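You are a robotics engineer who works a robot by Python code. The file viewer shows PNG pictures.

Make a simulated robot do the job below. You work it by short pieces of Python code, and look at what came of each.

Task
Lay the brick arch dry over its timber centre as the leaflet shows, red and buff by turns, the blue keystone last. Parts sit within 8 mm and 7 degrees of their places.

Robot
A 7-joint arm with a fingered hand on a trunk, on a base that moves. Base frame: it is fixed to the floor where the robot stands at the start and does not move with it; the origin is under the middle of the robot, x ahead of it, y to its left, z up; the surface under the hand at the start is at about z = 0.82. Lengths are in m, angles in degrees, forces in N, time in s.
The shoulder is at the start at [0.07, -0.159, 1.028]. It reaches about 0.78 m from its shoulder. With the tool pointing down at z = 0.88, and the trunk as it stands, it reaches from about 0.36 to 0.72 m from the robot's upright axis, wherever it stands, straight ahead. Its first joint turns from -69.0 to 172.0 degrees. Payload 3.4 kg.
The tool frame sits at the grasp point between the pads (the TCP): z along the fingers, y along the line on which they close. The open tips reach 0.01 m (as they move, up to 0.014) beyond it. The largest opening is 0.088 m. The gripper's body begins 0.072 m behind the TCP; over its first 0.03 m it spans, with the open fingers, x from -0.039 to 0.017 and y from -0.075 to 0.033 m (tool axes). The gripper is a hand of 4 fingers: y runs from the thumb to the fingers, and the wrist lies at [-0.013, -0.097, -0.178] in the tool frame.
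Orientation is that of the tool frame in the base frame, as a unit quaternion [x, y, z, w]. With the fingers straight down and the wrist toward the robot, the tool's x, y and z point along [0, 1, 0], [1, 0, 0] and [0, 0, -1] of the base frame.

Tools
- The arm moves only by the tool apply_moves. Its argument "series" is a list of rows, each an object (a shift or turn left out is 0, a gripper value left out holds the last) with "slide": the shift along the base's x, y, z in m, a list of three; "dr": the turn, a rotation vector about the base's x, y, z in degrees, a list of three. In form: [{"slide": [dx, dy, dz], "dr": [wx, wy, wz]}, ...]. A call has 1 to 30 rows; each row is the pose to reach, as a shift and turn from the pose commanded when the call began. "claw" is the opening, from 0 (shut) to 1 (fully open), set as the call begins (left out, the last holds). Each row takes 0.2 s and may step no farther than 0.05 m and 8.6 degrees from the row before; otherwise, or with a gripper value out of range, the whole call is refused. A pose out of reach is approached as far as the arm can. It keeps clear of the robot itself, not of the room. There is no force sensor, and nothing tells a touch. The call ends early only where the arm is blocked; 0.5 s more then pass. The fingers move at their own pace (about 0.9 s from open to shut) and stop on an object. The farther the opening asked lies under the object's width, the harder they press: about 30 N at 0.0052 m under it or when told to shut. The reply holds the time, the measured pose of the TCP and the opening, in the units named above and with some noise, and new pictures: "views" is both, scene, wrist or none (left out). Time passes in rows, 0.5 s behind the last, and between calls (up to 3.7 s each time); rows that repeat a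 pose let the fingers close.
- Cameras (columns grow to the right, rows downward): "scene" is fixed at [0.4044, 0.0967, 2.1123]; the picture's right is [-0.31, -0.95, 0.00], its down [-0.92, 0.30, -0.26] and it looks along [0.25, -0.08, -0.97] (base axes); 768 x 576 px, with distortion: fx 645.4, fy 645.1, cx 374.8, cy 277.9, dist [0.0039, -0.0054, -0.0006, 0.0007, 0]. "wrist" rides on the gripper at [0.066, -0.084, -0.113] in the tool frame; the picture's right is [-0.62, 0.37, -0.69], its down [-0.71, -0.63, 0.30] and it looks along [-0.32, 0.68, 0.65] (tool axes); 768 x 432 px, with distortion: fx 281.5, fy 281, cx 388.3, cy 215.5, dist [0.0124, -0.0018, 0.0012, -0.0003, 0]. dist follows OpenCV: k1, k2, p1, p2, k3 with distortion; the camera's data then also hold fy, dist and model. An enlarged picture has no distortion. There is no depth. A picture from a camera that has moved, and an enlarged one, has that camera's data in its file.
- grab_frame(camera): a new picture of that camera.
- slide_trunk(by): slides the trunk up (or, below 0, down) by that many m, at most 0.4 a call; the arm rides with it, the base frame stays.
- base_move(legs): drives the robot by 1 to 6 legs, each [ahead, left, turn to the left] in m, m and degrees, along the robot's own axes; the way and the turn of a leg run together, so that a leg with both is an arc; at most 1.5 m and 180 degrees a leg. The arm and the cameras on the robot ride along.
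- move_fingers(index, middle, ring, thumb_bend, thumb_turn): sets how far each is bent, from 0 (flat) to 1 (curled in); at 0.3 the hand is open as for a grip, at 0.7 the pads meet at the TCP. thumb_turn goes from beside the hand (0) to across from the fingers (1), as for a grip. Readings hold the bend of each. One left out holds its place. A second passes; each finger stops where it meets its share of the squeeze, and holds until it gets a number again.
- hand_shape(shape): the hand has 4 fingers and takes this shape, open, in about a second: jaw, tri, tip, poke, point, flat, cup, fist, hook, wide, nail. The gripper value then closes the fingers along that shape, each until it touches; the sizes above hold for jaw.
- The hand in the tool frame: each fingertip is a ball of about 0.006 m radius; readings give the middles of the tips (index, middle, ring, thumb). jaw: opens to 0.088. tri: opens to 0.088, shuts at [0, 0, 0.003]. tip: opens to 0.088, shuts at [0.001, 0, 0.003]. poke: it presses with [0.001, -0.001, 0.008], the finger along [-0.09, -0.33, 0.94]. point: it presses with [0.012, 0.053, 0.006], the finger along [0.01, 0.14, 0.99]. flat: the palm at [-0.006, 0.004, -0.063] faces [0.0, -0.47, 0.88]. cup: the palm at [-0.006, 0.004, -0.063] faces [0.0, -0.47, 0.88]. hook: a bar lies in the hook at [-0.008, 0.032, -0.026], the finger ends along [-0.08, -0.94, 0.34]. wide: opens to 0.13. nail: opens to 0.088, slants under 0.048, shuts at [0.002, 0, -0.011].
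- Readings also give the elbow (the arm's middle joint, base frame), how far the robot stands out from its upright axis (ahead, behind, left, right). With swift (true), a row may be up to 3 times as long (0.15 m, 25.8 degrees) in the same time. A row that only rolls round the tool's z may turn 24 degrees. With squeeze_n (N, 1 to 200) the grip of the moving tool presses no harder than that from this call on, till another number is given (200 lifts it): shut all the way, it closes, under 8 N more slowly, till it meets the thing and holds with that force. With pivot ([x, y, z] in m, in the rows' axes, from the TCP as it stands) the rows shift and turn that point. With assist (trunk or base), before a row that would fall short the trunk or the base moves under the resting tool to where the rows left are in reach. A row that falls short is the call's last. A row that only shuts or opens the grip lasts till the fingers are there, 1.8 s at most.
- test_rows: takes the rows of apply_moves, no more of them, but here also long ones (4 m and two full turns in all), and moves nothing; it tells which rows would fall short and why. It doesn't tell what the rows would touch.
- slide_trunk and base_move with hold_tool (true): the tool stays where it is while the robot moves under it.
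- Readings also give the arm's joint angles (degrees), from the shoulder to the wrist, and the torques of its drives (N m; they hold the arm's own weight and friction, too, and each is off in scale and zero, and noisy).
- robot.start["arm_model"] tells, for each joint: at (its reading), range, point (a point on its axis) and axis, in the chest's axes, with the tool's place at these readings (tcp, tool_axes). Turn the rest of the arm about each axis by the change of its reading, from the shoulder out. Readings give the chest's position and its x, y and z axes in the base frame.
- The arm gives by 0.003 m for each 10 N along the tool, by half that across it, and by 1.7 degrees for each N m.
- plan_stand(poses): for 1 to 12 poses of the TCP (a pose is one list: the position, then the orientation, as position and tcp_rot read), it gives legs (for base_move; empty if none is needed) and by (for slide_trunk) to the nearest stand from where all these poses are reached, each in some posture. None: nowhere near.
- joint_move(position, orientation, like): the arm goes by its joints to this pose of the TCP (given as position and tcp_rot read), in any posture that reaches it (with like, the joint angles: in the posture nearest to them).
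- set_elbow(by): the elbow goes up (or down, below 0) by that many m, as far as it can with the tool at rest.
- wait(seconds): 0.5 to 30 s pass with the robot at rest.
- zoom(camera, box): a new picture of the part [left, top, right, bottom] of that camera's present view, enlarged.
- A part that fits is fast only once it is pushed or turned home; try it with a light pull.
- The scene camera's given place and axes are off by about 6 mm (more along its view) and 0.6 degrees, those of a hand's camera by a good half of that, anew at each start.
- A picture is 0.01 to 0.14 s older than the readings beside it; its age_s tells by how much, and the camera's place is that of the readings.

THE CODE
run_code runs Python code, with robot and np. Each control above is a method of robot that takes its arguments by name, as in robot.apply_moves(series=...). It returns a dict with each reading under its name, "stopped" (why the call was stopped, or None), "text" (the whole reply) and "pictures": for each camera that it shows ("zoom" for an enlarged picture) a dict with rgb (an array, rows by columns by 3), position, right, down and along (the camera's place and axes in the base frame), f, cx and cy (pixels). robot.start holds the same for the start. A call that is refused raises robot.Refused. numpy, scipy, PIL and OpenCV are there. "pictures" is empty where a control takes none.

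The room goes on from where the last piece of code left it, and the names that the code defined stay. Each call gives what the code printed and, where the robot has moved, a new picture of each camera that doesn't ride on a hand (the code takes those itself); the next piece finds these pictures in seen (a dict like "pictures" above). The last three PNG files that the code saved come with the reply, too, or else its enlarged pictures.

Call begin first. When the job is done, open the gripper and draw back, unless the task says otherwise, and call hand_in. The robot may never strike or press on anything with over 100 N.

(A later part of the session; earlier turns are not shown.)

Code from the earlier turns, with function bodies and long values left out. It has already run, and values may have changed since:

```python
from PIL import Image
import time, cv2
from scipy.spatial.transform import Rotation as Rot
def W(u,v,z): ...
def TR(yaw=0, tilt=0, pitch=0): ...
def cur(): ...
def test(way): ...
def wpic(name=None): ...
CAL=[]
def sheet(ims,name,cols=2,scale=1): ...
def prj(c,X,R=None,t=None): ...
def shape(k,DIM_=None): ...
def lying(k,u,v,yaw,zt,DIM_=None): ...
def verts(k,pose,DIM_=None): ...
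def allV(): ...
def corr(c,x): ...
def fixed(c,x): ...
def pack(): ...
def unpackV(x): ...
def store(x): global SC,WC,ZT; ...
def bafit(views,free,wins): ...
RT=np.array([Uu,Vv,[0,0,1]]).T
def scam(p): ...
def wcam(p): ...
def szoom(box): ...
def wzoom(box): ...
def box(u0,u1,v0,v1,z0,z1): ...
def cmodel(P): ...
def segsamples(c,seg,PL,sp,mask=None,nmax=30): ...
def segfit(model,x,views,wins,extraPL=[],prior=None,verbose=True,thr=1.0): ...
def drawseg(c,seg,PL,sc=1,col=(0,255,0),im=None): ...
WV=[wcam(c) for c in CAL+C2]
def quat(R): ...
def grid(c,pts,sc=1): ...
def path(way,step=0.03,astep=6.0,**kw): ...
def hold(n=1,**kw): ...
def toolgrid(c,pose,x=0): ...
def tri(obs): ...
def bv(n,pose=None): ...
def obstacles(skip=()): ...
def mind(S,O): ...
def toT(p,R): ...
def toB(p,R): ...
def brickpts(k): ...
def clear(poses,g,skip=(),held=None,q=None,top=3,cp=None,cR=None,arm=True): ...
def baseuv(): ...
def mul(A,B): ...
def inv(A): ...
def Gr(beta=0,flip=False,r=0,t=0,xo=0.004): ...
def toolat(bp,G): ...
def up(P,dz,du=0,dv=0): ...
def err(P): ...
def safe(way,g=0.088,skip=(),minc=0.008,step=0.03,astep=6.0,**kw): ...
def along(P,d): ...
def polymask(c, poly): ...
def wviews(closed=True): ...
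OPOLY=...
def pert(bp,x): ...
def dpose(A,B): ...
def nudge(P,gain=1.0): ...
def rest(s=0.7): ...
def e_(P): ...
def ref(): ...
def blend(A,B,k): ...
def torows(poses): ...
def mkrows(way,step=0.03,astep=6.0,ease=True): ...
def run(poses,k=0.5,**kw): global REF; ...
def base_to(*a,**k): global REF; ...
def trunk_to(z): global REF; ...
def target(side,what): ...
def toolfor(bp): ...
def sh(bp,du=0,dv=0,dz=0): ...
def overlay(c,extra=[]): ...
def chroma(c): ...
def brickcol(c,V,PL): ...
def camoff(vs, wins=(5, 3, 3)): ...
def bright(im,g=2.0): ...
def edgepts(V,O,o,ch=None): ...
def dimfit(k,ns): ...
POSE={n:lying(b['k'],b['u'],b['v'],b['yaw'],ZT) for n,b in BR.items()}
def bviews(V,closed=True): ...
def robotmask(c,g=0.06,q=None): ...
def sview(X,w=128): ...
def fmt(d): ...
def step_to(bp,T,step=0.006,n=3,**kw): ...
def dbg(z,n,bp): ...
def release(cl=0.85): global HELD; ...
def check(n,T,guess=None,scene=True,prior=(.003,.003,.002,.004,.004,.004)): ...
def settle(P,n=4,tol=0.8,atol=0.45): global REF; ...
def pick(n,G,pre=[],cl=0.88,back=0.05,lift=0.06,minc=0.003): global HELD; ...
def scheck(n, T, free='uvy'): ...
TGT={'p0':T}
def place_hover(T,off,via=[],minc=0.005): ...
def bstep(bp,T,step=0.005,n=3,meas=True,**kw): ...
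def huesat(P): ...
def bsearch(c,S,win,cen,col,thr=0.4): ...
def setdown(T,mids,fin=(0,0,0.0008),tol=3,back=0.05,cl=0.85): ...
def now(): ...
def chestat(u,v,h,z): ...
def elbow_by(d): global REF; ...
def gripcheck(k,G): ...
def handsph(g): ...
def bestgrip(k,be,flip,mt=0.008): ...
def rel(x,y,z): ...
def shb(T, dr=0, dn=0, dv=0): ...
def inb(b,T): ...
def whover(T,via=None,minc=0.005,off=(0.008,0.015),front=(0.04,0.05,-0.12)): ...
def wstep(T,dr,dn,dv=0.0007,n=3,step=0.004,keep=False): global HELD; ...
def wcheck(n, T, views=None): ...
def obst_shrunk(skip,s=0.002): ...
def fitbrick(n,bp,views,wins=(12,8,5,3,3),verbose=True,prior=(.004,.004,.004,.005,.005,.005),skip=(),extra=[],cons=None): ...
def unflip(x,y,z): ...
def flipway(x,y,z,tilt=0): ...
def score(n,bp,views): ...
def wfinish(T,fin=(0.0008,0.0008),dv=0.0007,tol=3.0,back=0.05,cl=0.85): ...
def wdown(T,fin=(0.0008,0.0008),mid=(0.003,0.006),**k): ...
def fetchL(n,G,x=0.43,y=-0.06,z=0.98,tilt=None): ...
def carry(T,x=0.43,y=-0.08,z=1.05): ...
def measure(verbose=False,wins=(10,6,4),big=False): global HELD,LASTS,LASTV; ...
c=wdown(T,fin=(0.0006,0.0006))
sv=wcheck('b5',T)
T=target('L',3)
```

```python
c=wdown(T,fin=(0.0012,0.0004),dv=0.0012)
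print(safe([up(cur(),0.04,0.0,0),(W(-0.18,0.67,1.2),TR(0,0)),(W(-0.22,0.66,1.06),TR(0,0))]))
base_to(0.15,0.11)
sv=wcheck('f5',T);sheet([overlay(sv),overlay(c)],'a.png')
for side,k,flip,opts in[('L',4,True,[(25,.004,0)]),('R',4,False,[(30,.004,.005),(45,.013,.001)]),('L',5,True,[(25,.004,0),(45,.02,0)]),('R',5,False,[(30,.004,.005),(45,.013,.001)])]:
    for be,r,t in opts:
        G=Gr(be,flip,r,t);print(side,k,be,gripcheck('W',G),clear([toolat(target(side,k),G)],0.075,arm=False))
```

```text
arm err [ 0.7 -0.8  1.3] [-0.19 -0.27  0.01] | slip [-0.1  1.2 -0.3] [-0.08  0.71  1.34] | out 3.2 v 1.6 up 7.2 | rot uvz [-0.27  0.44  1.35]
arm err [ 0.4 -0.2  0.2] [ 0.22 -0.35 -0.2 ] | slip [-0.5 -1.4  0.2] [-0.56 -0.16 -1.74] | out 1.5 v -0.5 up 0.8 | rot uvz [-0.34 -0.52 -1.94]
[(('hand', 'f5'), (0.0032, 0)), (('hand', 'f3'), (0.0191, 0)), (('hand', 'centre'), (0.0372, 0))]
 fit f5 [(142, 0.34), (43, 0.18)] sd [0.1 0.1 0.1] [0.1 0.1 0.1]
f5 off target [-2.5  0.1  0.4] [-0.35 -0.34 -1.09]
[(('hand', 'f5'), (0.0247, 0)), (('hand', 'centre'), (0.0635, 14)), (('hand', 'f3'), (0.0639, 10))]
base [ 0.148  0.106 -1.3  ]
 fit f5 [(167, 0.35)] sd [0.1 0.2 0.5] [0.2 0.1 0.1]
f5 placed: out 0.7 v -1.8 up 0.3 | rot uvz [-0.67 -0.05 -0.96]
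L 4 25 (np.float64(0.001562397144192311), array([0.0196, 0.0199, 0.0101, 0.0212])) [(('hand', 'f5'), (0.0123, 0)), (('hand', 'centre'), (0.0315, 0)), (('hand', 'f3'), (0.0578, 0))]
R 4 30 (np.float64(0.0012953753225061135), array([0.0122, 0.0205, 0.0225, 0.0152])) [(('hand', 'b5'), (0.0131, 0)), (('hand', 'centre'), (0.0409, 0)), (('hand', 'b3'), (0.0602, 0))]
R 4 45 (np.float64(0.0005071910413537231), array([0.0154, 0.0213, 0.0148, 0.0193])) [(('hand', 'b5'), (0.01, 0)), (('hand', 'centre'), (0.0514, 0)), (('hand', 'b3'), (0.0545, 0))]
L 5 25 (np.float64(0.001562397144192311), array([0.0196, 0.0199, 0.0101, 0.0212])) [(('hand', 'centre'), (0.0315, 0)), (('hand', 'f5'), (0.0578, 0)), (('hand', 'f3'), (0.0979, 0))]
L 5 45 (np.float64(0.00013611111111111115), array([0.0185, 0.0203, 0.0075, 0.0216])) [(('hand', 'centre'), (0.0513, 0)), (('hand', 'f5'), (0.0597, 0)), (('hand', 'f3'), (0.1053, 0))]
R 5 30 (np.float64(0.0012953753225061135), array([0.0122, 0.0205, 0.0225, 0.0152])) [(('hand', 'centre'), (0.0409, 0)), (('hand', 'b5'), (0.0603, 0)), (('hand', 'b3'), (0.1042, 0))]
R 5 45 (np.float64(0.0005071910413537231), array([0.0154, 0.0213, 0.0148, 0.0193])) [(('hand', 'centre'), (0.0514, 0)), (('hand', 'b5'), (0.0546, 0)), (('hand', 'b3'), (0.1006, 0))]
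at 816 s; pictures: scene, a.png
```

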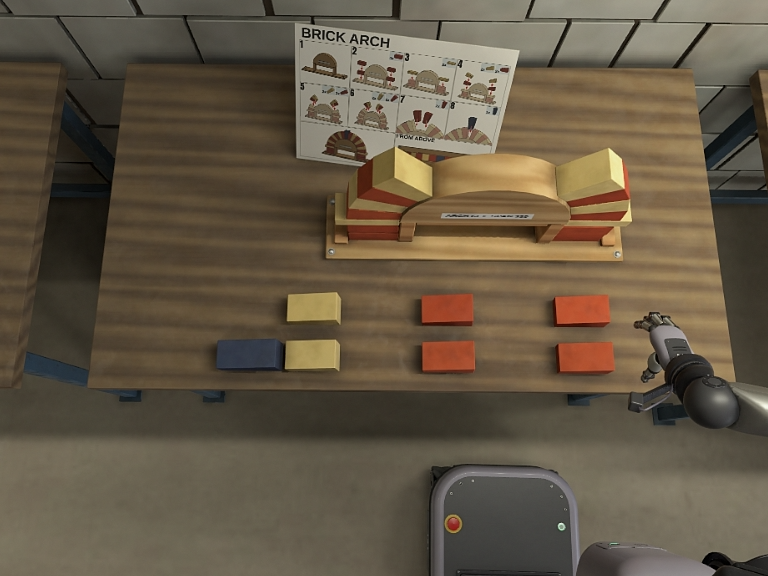

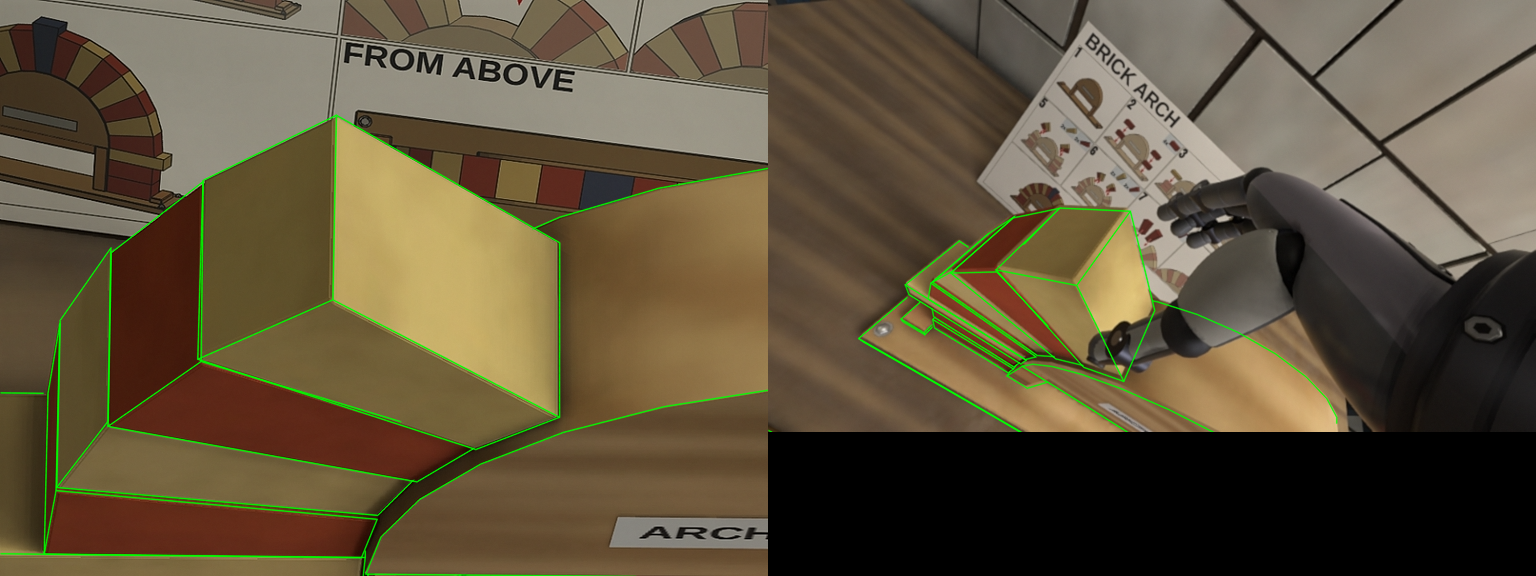

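```python
pick('b6',Gr(45,False,0.014,0.001),minc=0.0,lift=0.015);now()
for i in range(2):
    rest(3);b,d=measure(True,big=True);print('creep',fmt(d))
sheet([overlay(LASTV[0],[bv('b6',LASTV[2])]),dbg(LASTV[1][0],'b6',LASTV[2])],'a.png')
```

```text
grasp clear [(('hand', 'table'), (0.0061, 7)), (('hand', 'f6'), (0.0151, 7)), (('hand', 'plate'), (0.0524, 5))]
[(('hand', 'f6'), (0.0107, 10)), (('hand', 'b6'), (0.0135, 10)), (('hand', 'table'), (0.0449, 10))]
seen vs model [ 1.3 -1.   1.7] [ 0.07  0.06 -0.25]
[(('hand', 'b6'), (0.0004, 5)), (('hand', 'table'), (0.0061, 5)), (('hand', 'f6'), (0.0151, 4))]
at grasp [-0.   0.5  0.2] [-0.43  0.37  0.16]
gap 0.0425
 scores [0.95, 0.95, 0.95] y off 1.4
slip [ 2.2 -1.5 -1.4] [ 0.39 -1.13  0.41] 0.0423
elbow [0.498 0.366 1.155] [(('brick', 'table'), (0.0128, 0)), (('hand', 'f6'), (0.0206, 0)), (('hand', 'table'), (0.0209, 0))] [77.1, 47.7, 66.1, 94.1, 26.3, 10.3, -69.3]
 scores [0.95, 0.95, 0.95, 0.21, 0.95, 0.95, 0.95] y off 1.4
creep [-0.5  0.2  0.4] [-0.65  0.26 -0.98]
 scores [0.95, 0.95, 0.95, 0.16, 0.95, 0.95, 0.95] y off 1.4
creep [ 0.3 -0.1 -0.2] [ 0.35 -0.24  0.48]
at 838 s; pictures: scene, a.png
```

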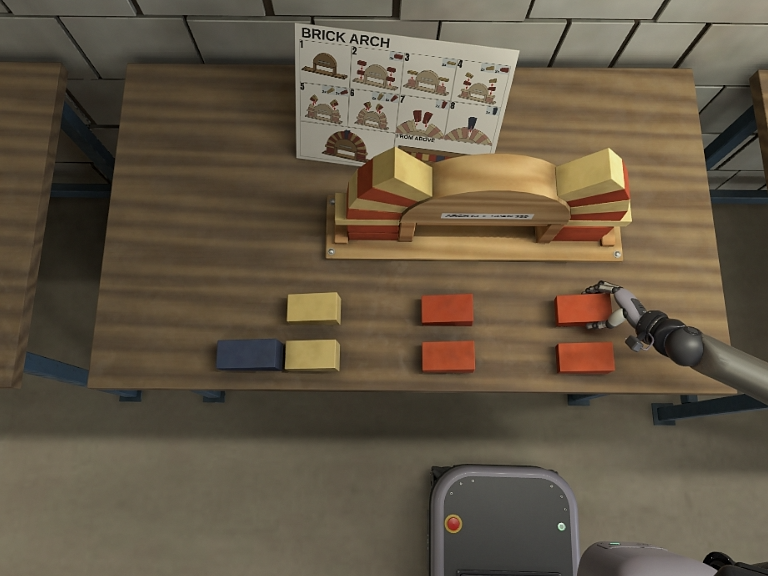

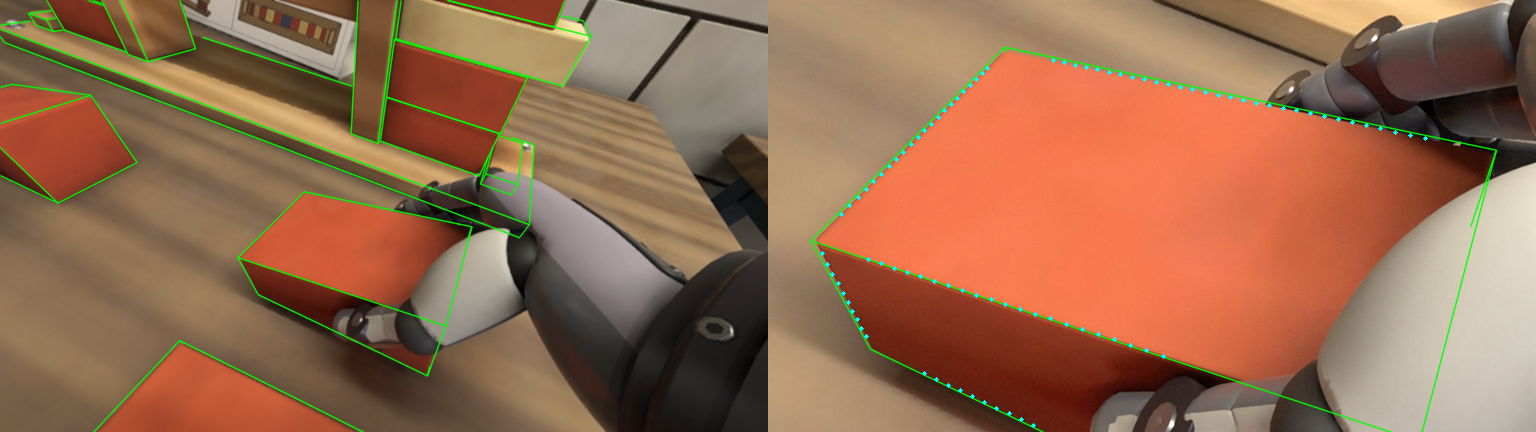

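```python
T=target('R',4);TGT['b6']=T
print(safe([up(cur(),0.1)],g=0.055));carry(T,z=1.12)
base_to(-0.02,0.24,g=0.055)
b=whover(T,off=(0.01,0.012),front=(0.045,0.04,-0.12))
```

```text
[(('hand', 'f6'), (0.0203, 0)), (('brick', 'table'), (0.0279, 0)), (('hand', 'table'), (0.0361, 0))]
[(('brick', 'f6'), (0.0675, 0)), (('hand', 'f6'), (0.0884, 0)), (('hand', 'centre'), (0.0969, 0))]
 scores [0.94, 0.94, 0.94, 0.94, 0.94, 0.94, 0.95] y off 0.5
carry slip [-1.4  0.9 -0.4] [ 0.13 -0.55 -0.84]
base [-0.017  0.236  0.2  ]
[(('brick', 'centre'), (0.0108, 12)), (('brick', 'b5'), (0.0127, 12)), (('hand', 'b5'), (0.0186, 12))]
arm [ 0.6  0.4 -0.3] [-0.12 -0.07  0.09]
 scores [0.88, 0.88, 0.88] y off 2.1
slip [-1.  -1.7  1.4] [-0.37  0.05  0.34] | out 10.7 v -1.3 up 12.8 | rot uvz [-0.48 -0.02  0.44]
 fit b6 [(29, 0.39)] sd [0.4 0.2 0.1] [0.1 0.1 0.2]
scene-wrist [ 0.3 -0.5  0. ] [ 0.    0.   -0.04]
elbow [0.273 0.491 1.38 ] [(('brick', 'centre'), (0.0112, 0)), (('brick', 'b5'), (0.0136, 0)), (('hand', 'b5'), (0.0179, 0))] [136.9, 33.1, 47.0, 93.1, 94.7, 56.8, -128.8]
at 850 s; pictures: scene, a.png
```

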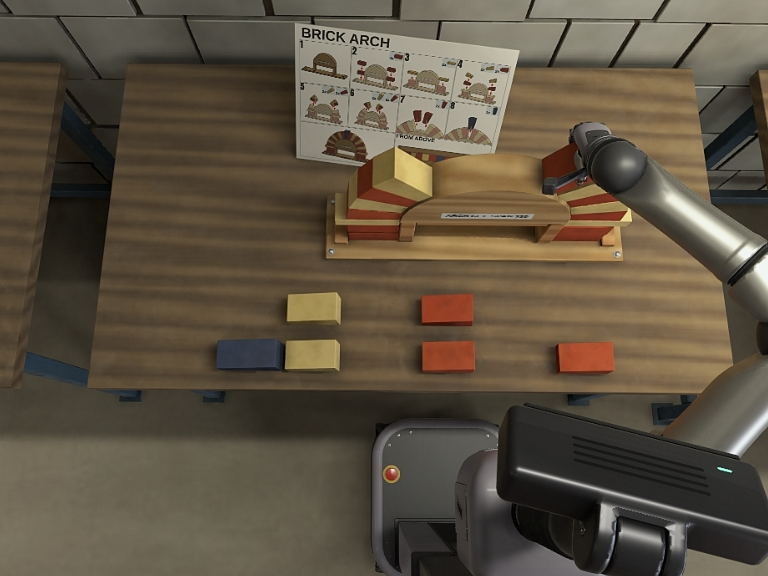

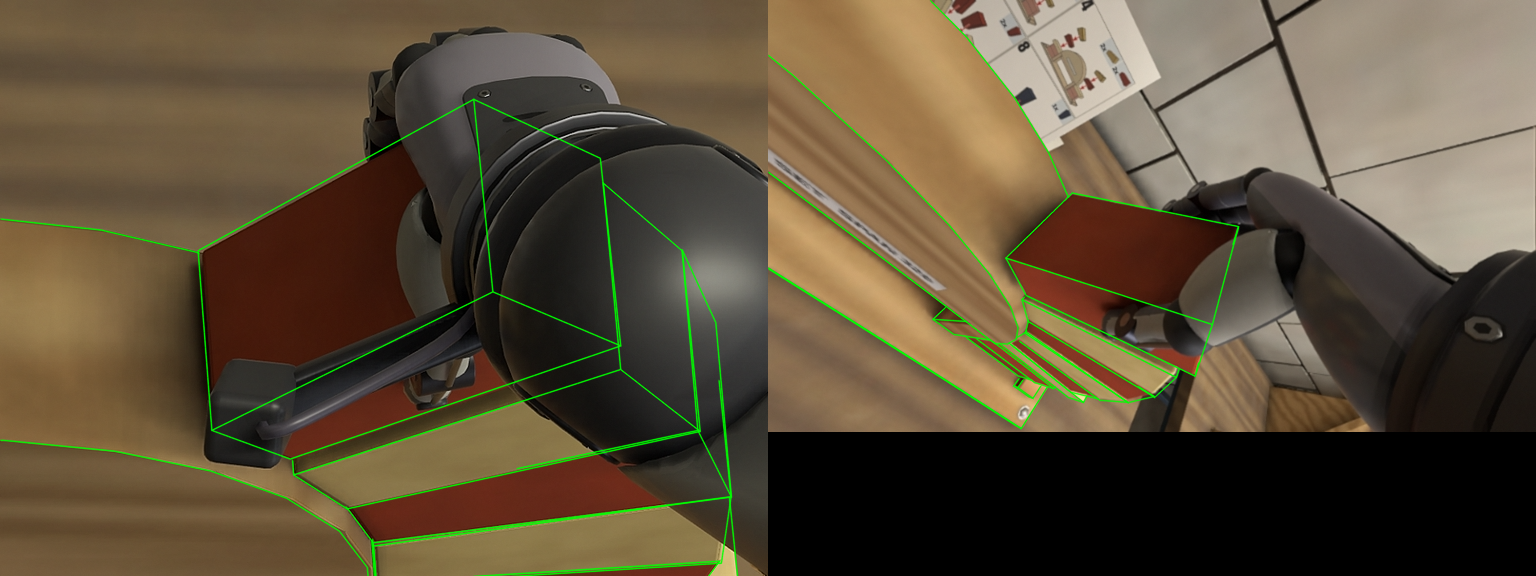

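```python
c=wdown(T,fin=(0.0004,0.0002),mid=(0.004,0.005),dv=0.001)
print(safe([up(cur(),0.03,0.0,0),(W(0.1,0.68,1.22),TR(0,0)),(W(0.03,0.66,1.06),TR(0,0))]))
base_to(0.15,0.10)
sv=wcheck('b6',T);sheet([overlay(sv),overlay(c)],'a.png')
```

```text
arm err [-0.4 -0.4  0.7] [-0.07  0.13 -0.02] | slip [ 0.2  0.4 -0.9] [ 0.01 -0.16 -0.16] | out 3.6 v 1.0 up 5.1 | rot uvz [-0.06 -0.03 -0.18]
arm err [-0.2 -0.4  1. ] [ 0.26  0.02 -0.16] | slip [1.2 0.2 0.1] [0.03 0.12 0.32] | out 1.9 v 0.9 up 0.1 | rot uvz [0.28 0.14 0.16]
[(('hand', 'b6'), (0.0025, 0)), (('hand', 'b5'), (0.0136, 0)), (('hand', 'centre'), (0.0565, 0))]
 fit b6 [(126, 0.19), (86, 0.17)] sd [0.1 0.1 0.1] [0.1 0.1 0.1]
b6 off target [ 2.2 -0.1  0.9] [ 0.29  0.06 -0.08]
[(('hand', 'b6'), (0.0151, 0)), (('hand', 'b5'), (0.0531, 0)), (('hand', 'centre'), (0.0545, 11))]
base [0.152 0.099 0.2  ]
 fit b6 [(178, 0.43)] sd [0.2 0.2 0.5] [0.1 0.1 0.1]
b6 placed: out 2.9 v -1.0 up 0.3 | rot uvz [ 0.07  0.28 -0.06]
at 867 s; pictures: scene, a.png
```

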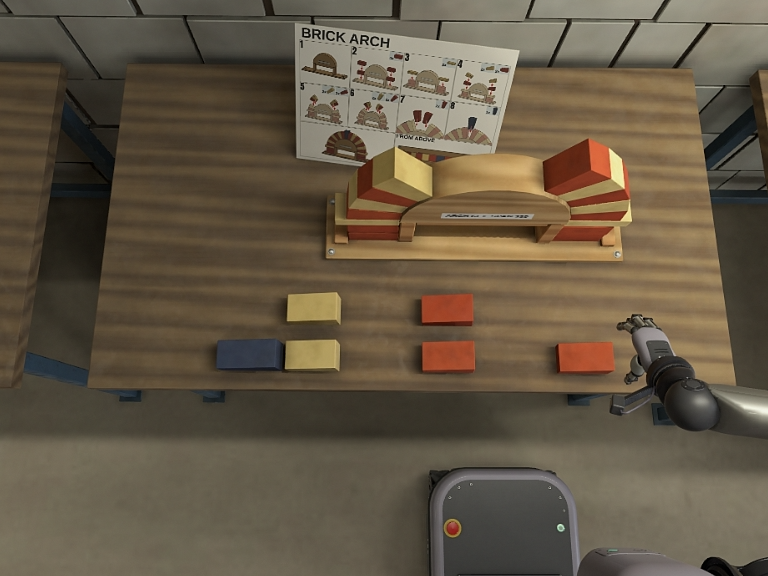

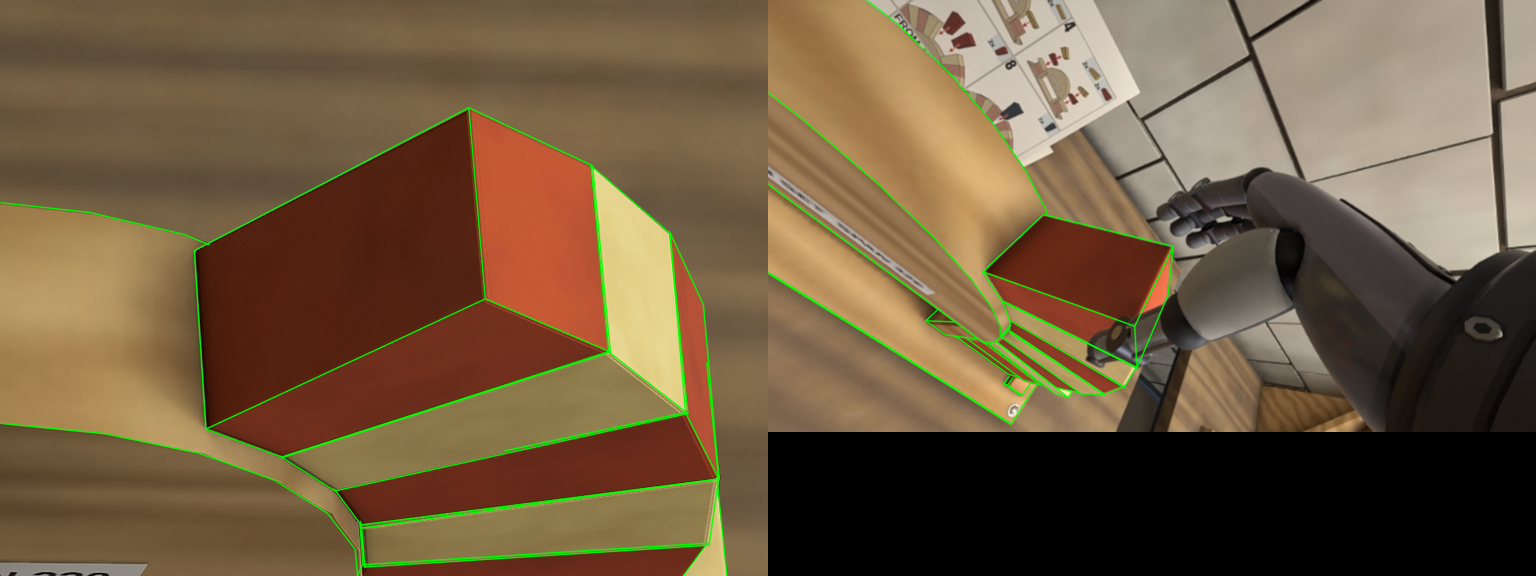

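```python
def look_pose(camp,tgt,roll=0):
    # tool pose that puts the wrist camera at camp looking at tgt (table frame), nearest to fingers-down
    Rc0=toT(*CAL[0]['tcp'])[1].T@WV[0]['R'];tc0=toT(*CAL[0]['tcp'])[1].T@(WV[0]['t']-toT(*CAL[0]['tcp'])[0])
    dv=Rc0@np.array([-0.45,-0.2,1]);dv/=np.linalg.norm(dv)
    d=np.array(tgt)-camp;d/=np.linalg.norm(d)
    Rb=RT.T@TR(30,0,40);r,_=Rot.align_vectors([d],[Rb@dv]);Rt=Rot.from_rotvec(d*np.radians(roll)).as_matrix()@r.as_matrix()@Rb
    return toB(np.array(camp)-Rt@tc0,Rt)
base_to(0.0,0.0)
P=look_pose(np.array([0.11,0.56,1.05]),(0.11,0.79,1.05));print(toT(*P),test([P])['text'],clear(mkrows([P]),0.075))
```

```text
base [-0.003 -0.004  0.8  ]
(array([0.1858, 0.69  , 1.0609]), array([[-0.995 , -0.0019,  0.1   ],
       [ 0.0807,  0.5759,  0.8136],
       [-0.0591,  0.8175, -0.5728]])) every row is in reach
fingertips at the last pose, as now bent (base frame): [[0.621, -0.398, 1.096], [0.616, -0.412, 1.096], [0.608, -0.423, 1.1], [0.572, -0.387, 1.025]] [(('hand', 'b6'), (0.0654, 13)), (('hand', 'b5'), (0.0657, 13)), (('hand', 'b7'), (0.0661, 13))]
at 869 s; pictures: scene
```

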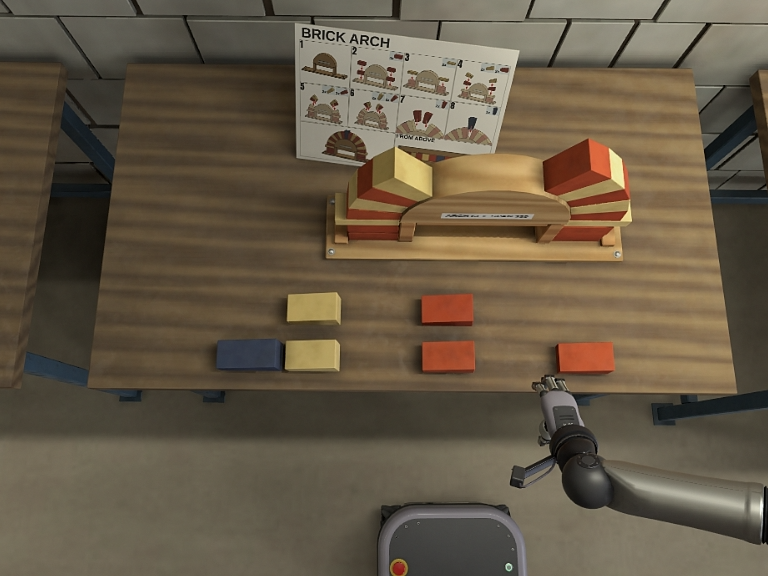

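```python
print(safe([P]));rest()
def wz_at(X,w=200):
    c=wcam(wpic());p=prj(c,X)[0];h=w*9/16;x=np.clip(p[0],w/2,768-w/2);y=np.clip(p[1],h/2,432-h/2)
    z=wzoom([x-w/2,y-h/2,x+w/2,y+h/2]);z['mask']=polymask(z,OPOLY);c['mask']=polymask(c,OPOLY);return c,z
c,z=wz_at((0.11,0.79,1.05),200)
z['rgb']=bright(z['rgb'],1.3)
sheet([overlay(c),z['rgb']],'a.png')
Image.fromarray(cv2.resize(z['rgb'],None,fx=1.8,fy=1.8,interpolation=cv2.INTER_CUBIC)).save('b.png')
print(z['f'])
```

```text
[(('hand', 'b6'), (0.0616, 13)), (('hand', 'b5'), (0.062, 13)), (('hand', 'b7'), (0.0624, 13))]
1089.9
at 873 s; pictures: scene, a.png, b.png
```

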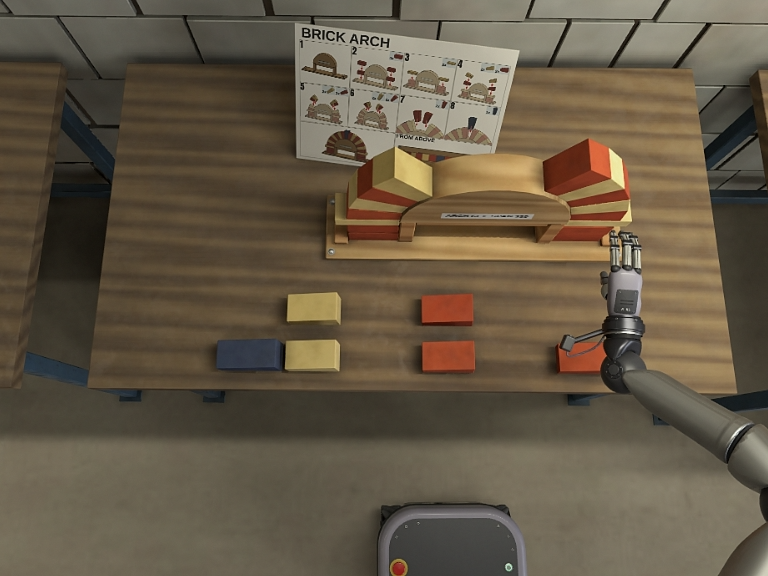

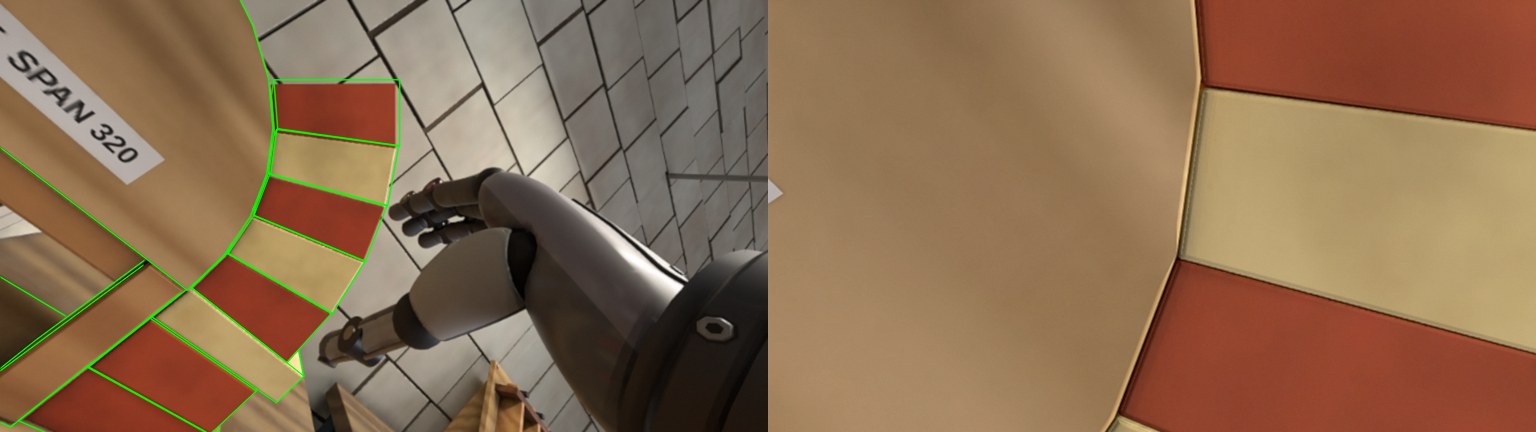

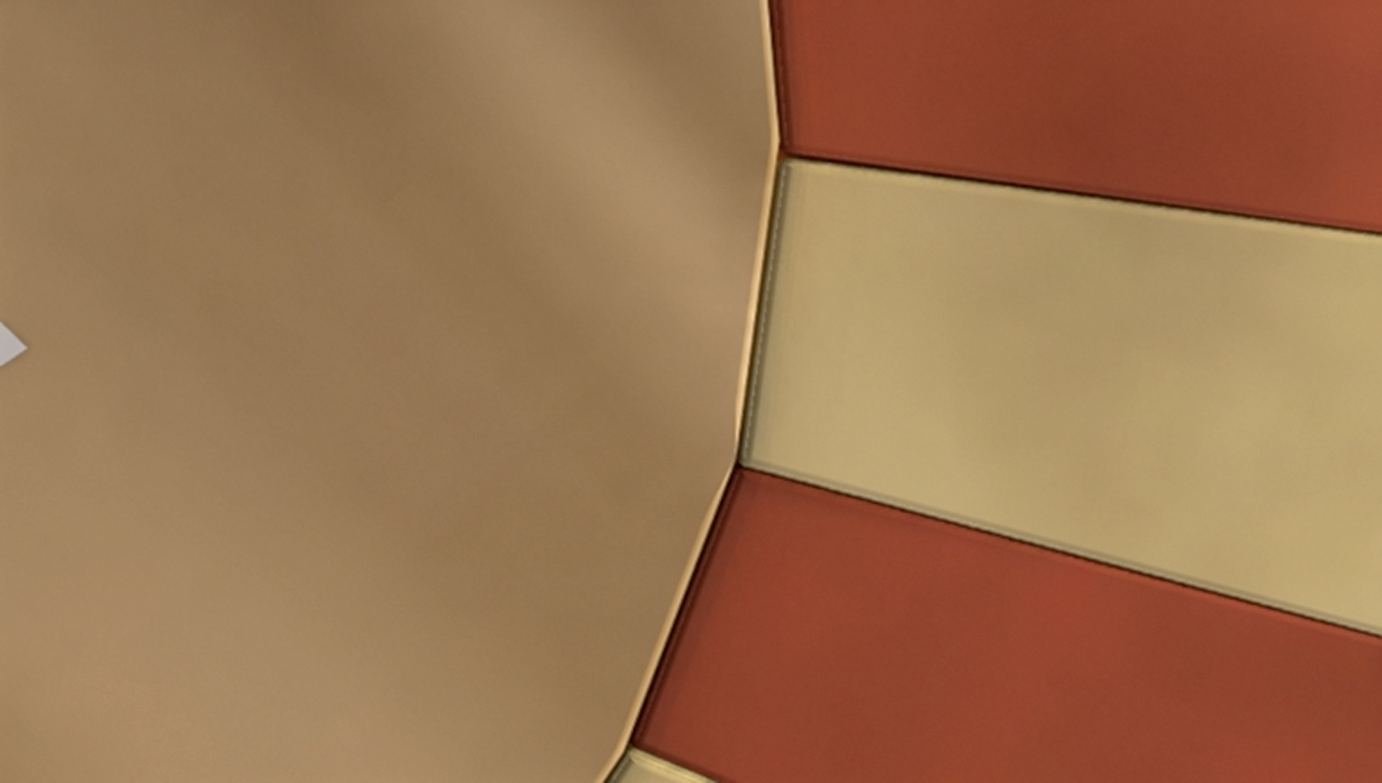

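```python
def refit(ns,scene=True):
    out=None
    for n in ns:
        c,zs=bviews(bv(n),closed=False);T_=TGT[n]
        b=fitbrick(n,POSE[n],[c],(5,3),verbose=False,prior=(.002,.002,.002,.002,.002,.002))
        sv=sview(b[0]);b=fitbrick(n,b,zs+([sv] if scene else []),(8,5,3,3),verbose=False,prior=(.002,.002,.002,.002,.002,.002));POSE[n]=b
        print(n,inb(b,T_),'score %.2f'%score(n,b,zs))
    return c
c1_=refit(['b0','b7','b3','b5','b6']);o1=overlay(c1_)
print('timber offset',camoff([c1_]))
base_to(-0.25,0.0)
P=look_pose(np.array([-0.12,0.55,1.03]),(-0.16,0.79,1.03));print(safe([P]));rest()
c2_=refit(['f0','b1','f3','f5'])
print('timber offset',camoff([c2_]))
c,z=wz_at((-0.14,0.79,1.04),200);z['rgb']=bright(z['rgb'],1.3)
sheet([o1,overlay(c2_),z['rgb']],'a.png')
```

```text
b0 out 1.8 v 0.5 up -1.0 | rot uvz [ 0.54  0.15 -0.01] score 0.83
b7 out 1.2 v -0.4 up -0.8 | rot uvz [ 1.09 -0.08 -0.01] score 0.74
b3 out 1.6 v 1.2 up -2.8 | rot uvz [-0.09  0.04 -1.05] score 0.56
b5 out 0.8 v 1.1 up -3.3 | rot uvz [-2.04  0.13 -2.27] score 0.45
b6 out 2.7 v 4.0 up 0.5 | rot uvz [4.25 0.27 3.27] score 0.74
fit n,med [(109, 0.39)]
timber offset [1.3942 0.8661 0.1842]
base [-0.242  0.002  0.1  ]
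[(('hand', 'centre'), (0.0538, 2)), (('hand', 'f5'), (0.0566, 2)), (('hand', 'f3'), (0.0616, 2))]
f0 out 0.9 v -0.8 up -1.8 | rot uvz [ 0.59 -0.04 -0.29] score 0.78
b1 out 0.4 v 0.5 up -1.4 | rot uvz [-0.05 -0.66 -0.03] score 0.35
f3 out -0.0 v -1.1 up -0.8 | rot uvz [ 0.52 -1.06 -0.6 ] score 0.33
f5 out 0.3 v -1.4 up -0.8 | rot uvz [ 0.59 -0.15 -2.03] score 0.56
fit n,med [(159, 0.41)]
timber offset [-0.1553  0.287  -0.2496]
at 877 s; pictures: scene, a.png
```

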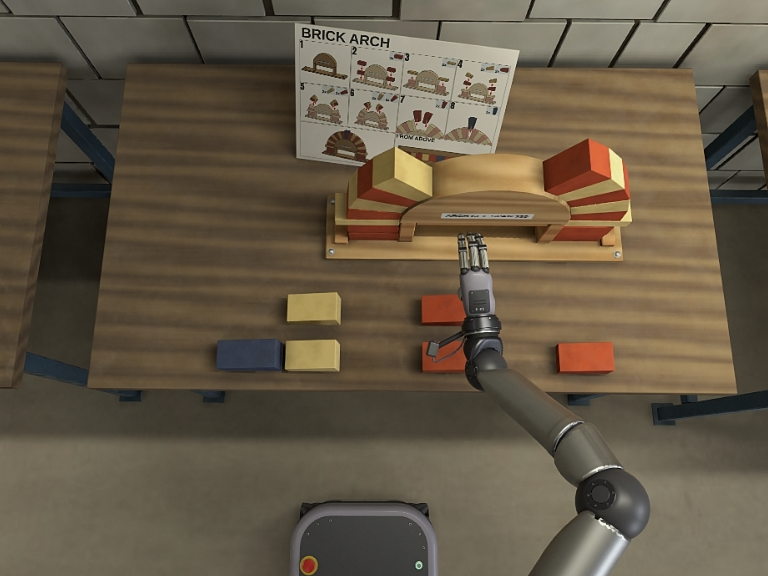

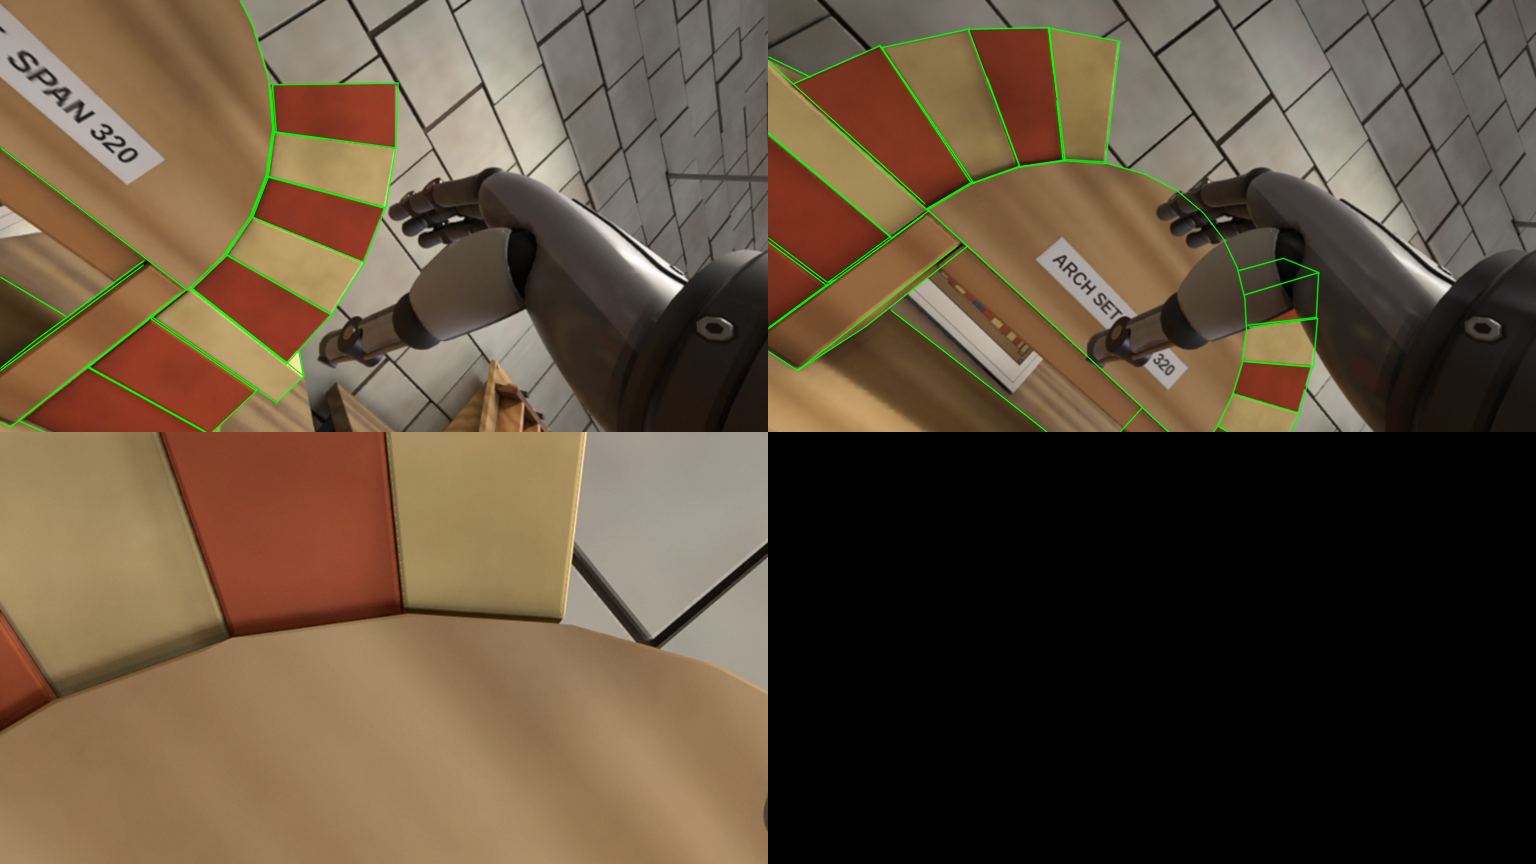

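```python
for n,(o,u_,v_) in dict(b0=(1,-.5,.3),b7=(1.2,-.8,0),b3=(1.4,-1.2,.3),b5=(1.5,-1.5,0),b6=(1.8,-1.7,-.3),f0=(.4,-.6,-1),b1=(.4,-.8,.3),f3=(.3,-1,-1),f5=(.5,-1.2,-1.3)).items():
    POSE[n]=shb(TGT[n],o/1000,u_/1000,v_/1000)
print(safe([(rel(0.5,-0.1,1.04),TR(0,0))]))
base_to(0.15,0.10)
fetchL('f6',Gr(26,True,0.004,0))
T=shb(target('L',4),0.0005,-0.0012);TGT['f6']=target('L',4)
carry(T,z=1.12)
base_to(-0.25,0.22,g=0.055)
b=whover(T,off=(0.01,0.012),front=(0.045,0.04,-0.12))
```

```text
[(('hand', 'centre'), (0.0616, 0)), (('hand', 'f5'), (0.0671, 0)), (('hand', 'f3'), (0.0685, 0))]
base [0.148 0.105 0.4  ]
grasp clear [(('hand', 'table'), (0.0129, 7)), (('hand', 'plate'), (0.0884, 6)), (('hand', 'centre'), (0.1028, 5))]
[(('hand', 'f6'), (0.0158, 49)), (('hand', 'table'), (0.0599, 49)), (('hand', 'legR'), (0.1048, 48))]
seen vs model [-0.3  0.1 -0. ] [ 0.01  0.06 -0.11]
[(('hand', 'f6'), (0.0029, 5)), (('hand', 'table'), (0.0129, 5)), (('hand', 'plate'), (0.0884, 3))]
at grasp [-0.4  0.2  0.5] [-0.    0.04  0.33]
gap 0.0427
 scores [0.77, 0.77, 0.77] y off -1.9
slip [-0.3  3.1 -0.2] [ 0.14 -0.68 -1.01] 0.0412
elbow [0.406 0.438 1.223] [(('brick', 'table'), (0.0575, 0)), (('hand', 'table'), (0.0717, 0)), (('hand', 'centre'), (0.1018, 0))] [96.2, 25.7, 52.0, 75.1, 145.0, 79.4, 21.7]
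[(('brick', 'table'), (0.0778, 0)), (('hand', 'centre'), (0.0828, 14)), (('hand', 'b6'), (0.0893, 14))]
[(('brick', 'table'), (0.141, 0)), (('hand', 'table'), (0.1581, 0)), (('hand', 'b4'), (0.1583, 0))]
 scores [0.77, 0.77, 0.77, 0.32, 0.77, 0.77, 0.81] y off -2.1
carry slip [ 1.1 -0.2 -0.3] [-0.39  0.07  0.73]
base [-0.248  0.22   0.3  ]
[(('brick', 'centre'), (0.0113, 12)), (('brick', 'f5'), (0.0127, 12)), (('hand', 'f5'), (0.026, 12))]
arm [ 0.3 -0.1 -0.8] [-0.1   0.04 -0.01]
 scores [0.76, 0.76, 0.8] y off -1.2
slip [-0.8  0.9 -0.1] [ 0.39  0.09 -0.92] | out 9.6 v 0.8 up 11.1 | rot uvz [ 0.29  0.13 -0.94]
 fit f6 [(41, 0.23)] sd [0.2 0.1 0.1] [0.1 0.1 0.2]
scene-wrist [ 1.  -0.9  0. ] [-0.01  0.   -0.04]
elbow [0.098 0.466 1.318] [(('brick', 'centre'), (0.0108, 0)), (('brick', 'f5'), (0.0112, 0)), (('hand', 'f5'), (0.0257, 0))] [125.5, 47.7, 56.3, 90.8, 107.8, 38.6, -133.2]
at 929 s; pictures: scene, a.png
```

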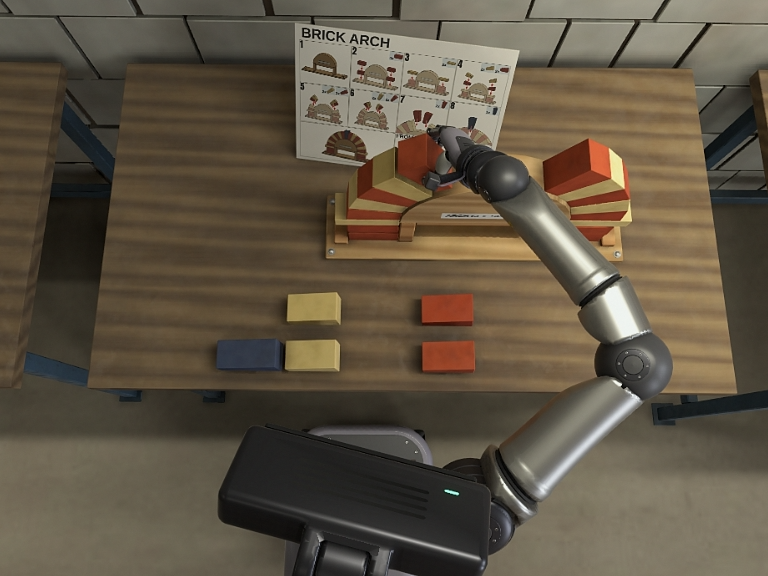

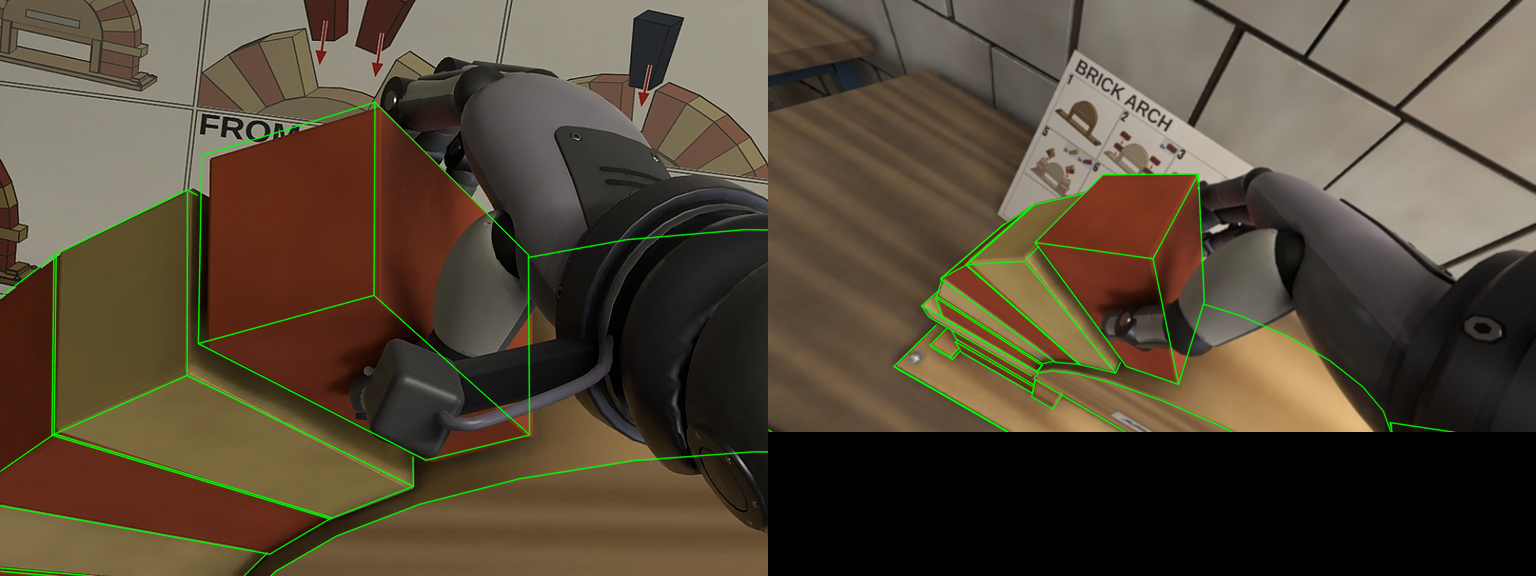

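```python
c=wdown(T,fin=(0.0006,0.0002),mid=(0.004,0.005),dv=0.0012)
print(safe([up(cur(),0.03,0.0,0),(W(-0.1,0.67,1.22),TR(0,15)),(W(-0.2,0.64,1.06),TR(0,0))]))
base_to(-0.38,0.10)
sv=wcheck('f6',T);sheet([overlay(sv),overlay(c)],'a.png')
```

```text
arm err [ 1.2  0.7 -0.7] [-0.04  0.    0.42] | slip [-0.3 -0.   1.2] [0.2  0.04 0.02] | out 3.8 v 1.9 up 6.1 | rot uvz [0.16 0.04 0.44]
arm err [ 0.5 -1.1  1.3] [-0.15 -0.07  0.09] | slip [-0.1  1.6 -1.7] [ 0.88  0.45 -0.25] | out 0.0 v 1.6 up 0.3 | rot uvz [ 0.73  0.38 -0.17]
[(('hand', 'f6'), (0.0034, 0)), (('hand', 'f5'), (0.0182, 0)), (('hand', 'centre'), (0.0361, 0))]
 fit f6 [(140, 0.31), (43, 0.2)] sd [0.1 0.1 0.1] [0.1 0.1 0.2]
f6 off target [-0.1  1.3 -0.3] [-0.13 -0.54 -0.25]
[(('hand', 'f6'), (0.0162, 0)), (('hand', 'centre'), (0.0664, 11)), (('hand', 'f5'), (0.0685, 0))]
base [-0.377  0.097  0.1  ]
 fit f6 [(163, 0.27)] sd [0.1 0.3 0.7] [0.1 0.1 0.1]
f6 placed: out -1.1 v 0.3 up 0.5 | rot uvz [-0.14 -0.05 -0.28]
at 945 s; pictures: scene, a.png
```

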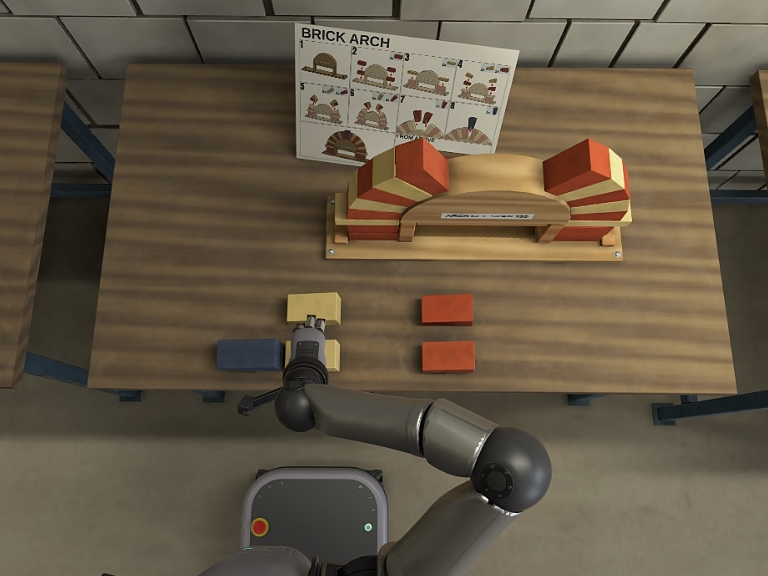

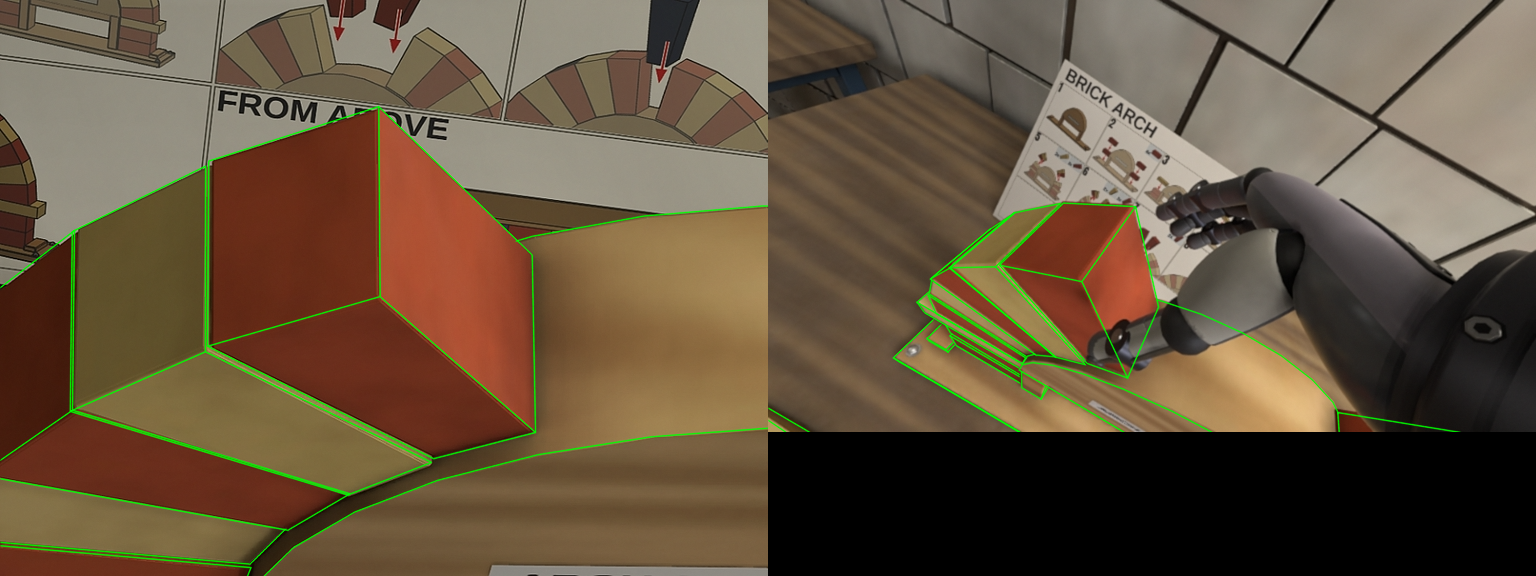

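```python
G=Gr(42,True,0.022,0.0);print(gripcheck('W',G))
pick('f2',G,pre=[(rel(0.43,-0.06,0.98),TR(0))]+flipway(0.43,-0.06,0.98),minc=0.0,lift=0.015);now()
for i in range(2):
    rest(2);b,d=measure(True,big=True);print('creep',fmt(d))
sheet([overlay(LASTV[0],[bv('f2',LASTV[2])]),dbg(LASTV[1][0],'f2',LASTV[2])],'a.png')
```

```text
(np.float64(0.00013611111111111115), array([0.0191, 0.0207, 0.0082, 0.022 ]))
grasp clear [(('hand', 'table'), (0.0126, 7)), (('hand', 'b2'), (0.0153, 7)), (('hand', 'b4'), (0.0363, 7))]
[(('hand', 'b2'), (0.0108, 51)), (('hand', 'f2'), (0.0124, 51)), (('hand', 'table'), (0.053, 51))]
seen vs model [ 0.2  1.5 -0.7] [ 0.03  0.01 -0.17]
[(('hand', 'f2'), (0.0018, 5)), (('hand', 'table'), (0.0126, 5)), (('hand', 'b2'), (0.0153, 5))]
at grasp [-0.3 -0.3 -0.4] [-0.01 -0.01 -0.14]
gap 0.0423
 scores [0.41, 0.73, 0.73, 0.81, 0.73, 0.73] y off -2.1
slip [ 1.5  2.5 -2.6] [-0.64 -6.66  1.02] 0.0414
elbow [-0.102  0.417  1.158] [(('brick', 'table'), (0.0056, 0)), (('brick', 'key'), (0.0141, 0)), (('hand', 'b2'), (0.0208, 0))] [81.3, 30.2, 63.4, 64.9, 143.7, 81.8, 5.5]
 scores [0.74, 0.74, 0.74, 0.74, 0.74, 0.74, 0.36, 0.73, 0.74, 0.74] y off -1.3
creep [-0.6 -0.6 -0.6] [ 0.45 -0.05 -0.54]
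 scores [0.72, 0.72, 0.72, 0.72, 0.72, 0.72, 0.4, 0.72, 0.72, 0.71] y off -1.2
creep [-0.2  0.3 -0. ] [-0.79 -0.08 -0.99]
at 970 s; pictures: scene, a.png
```

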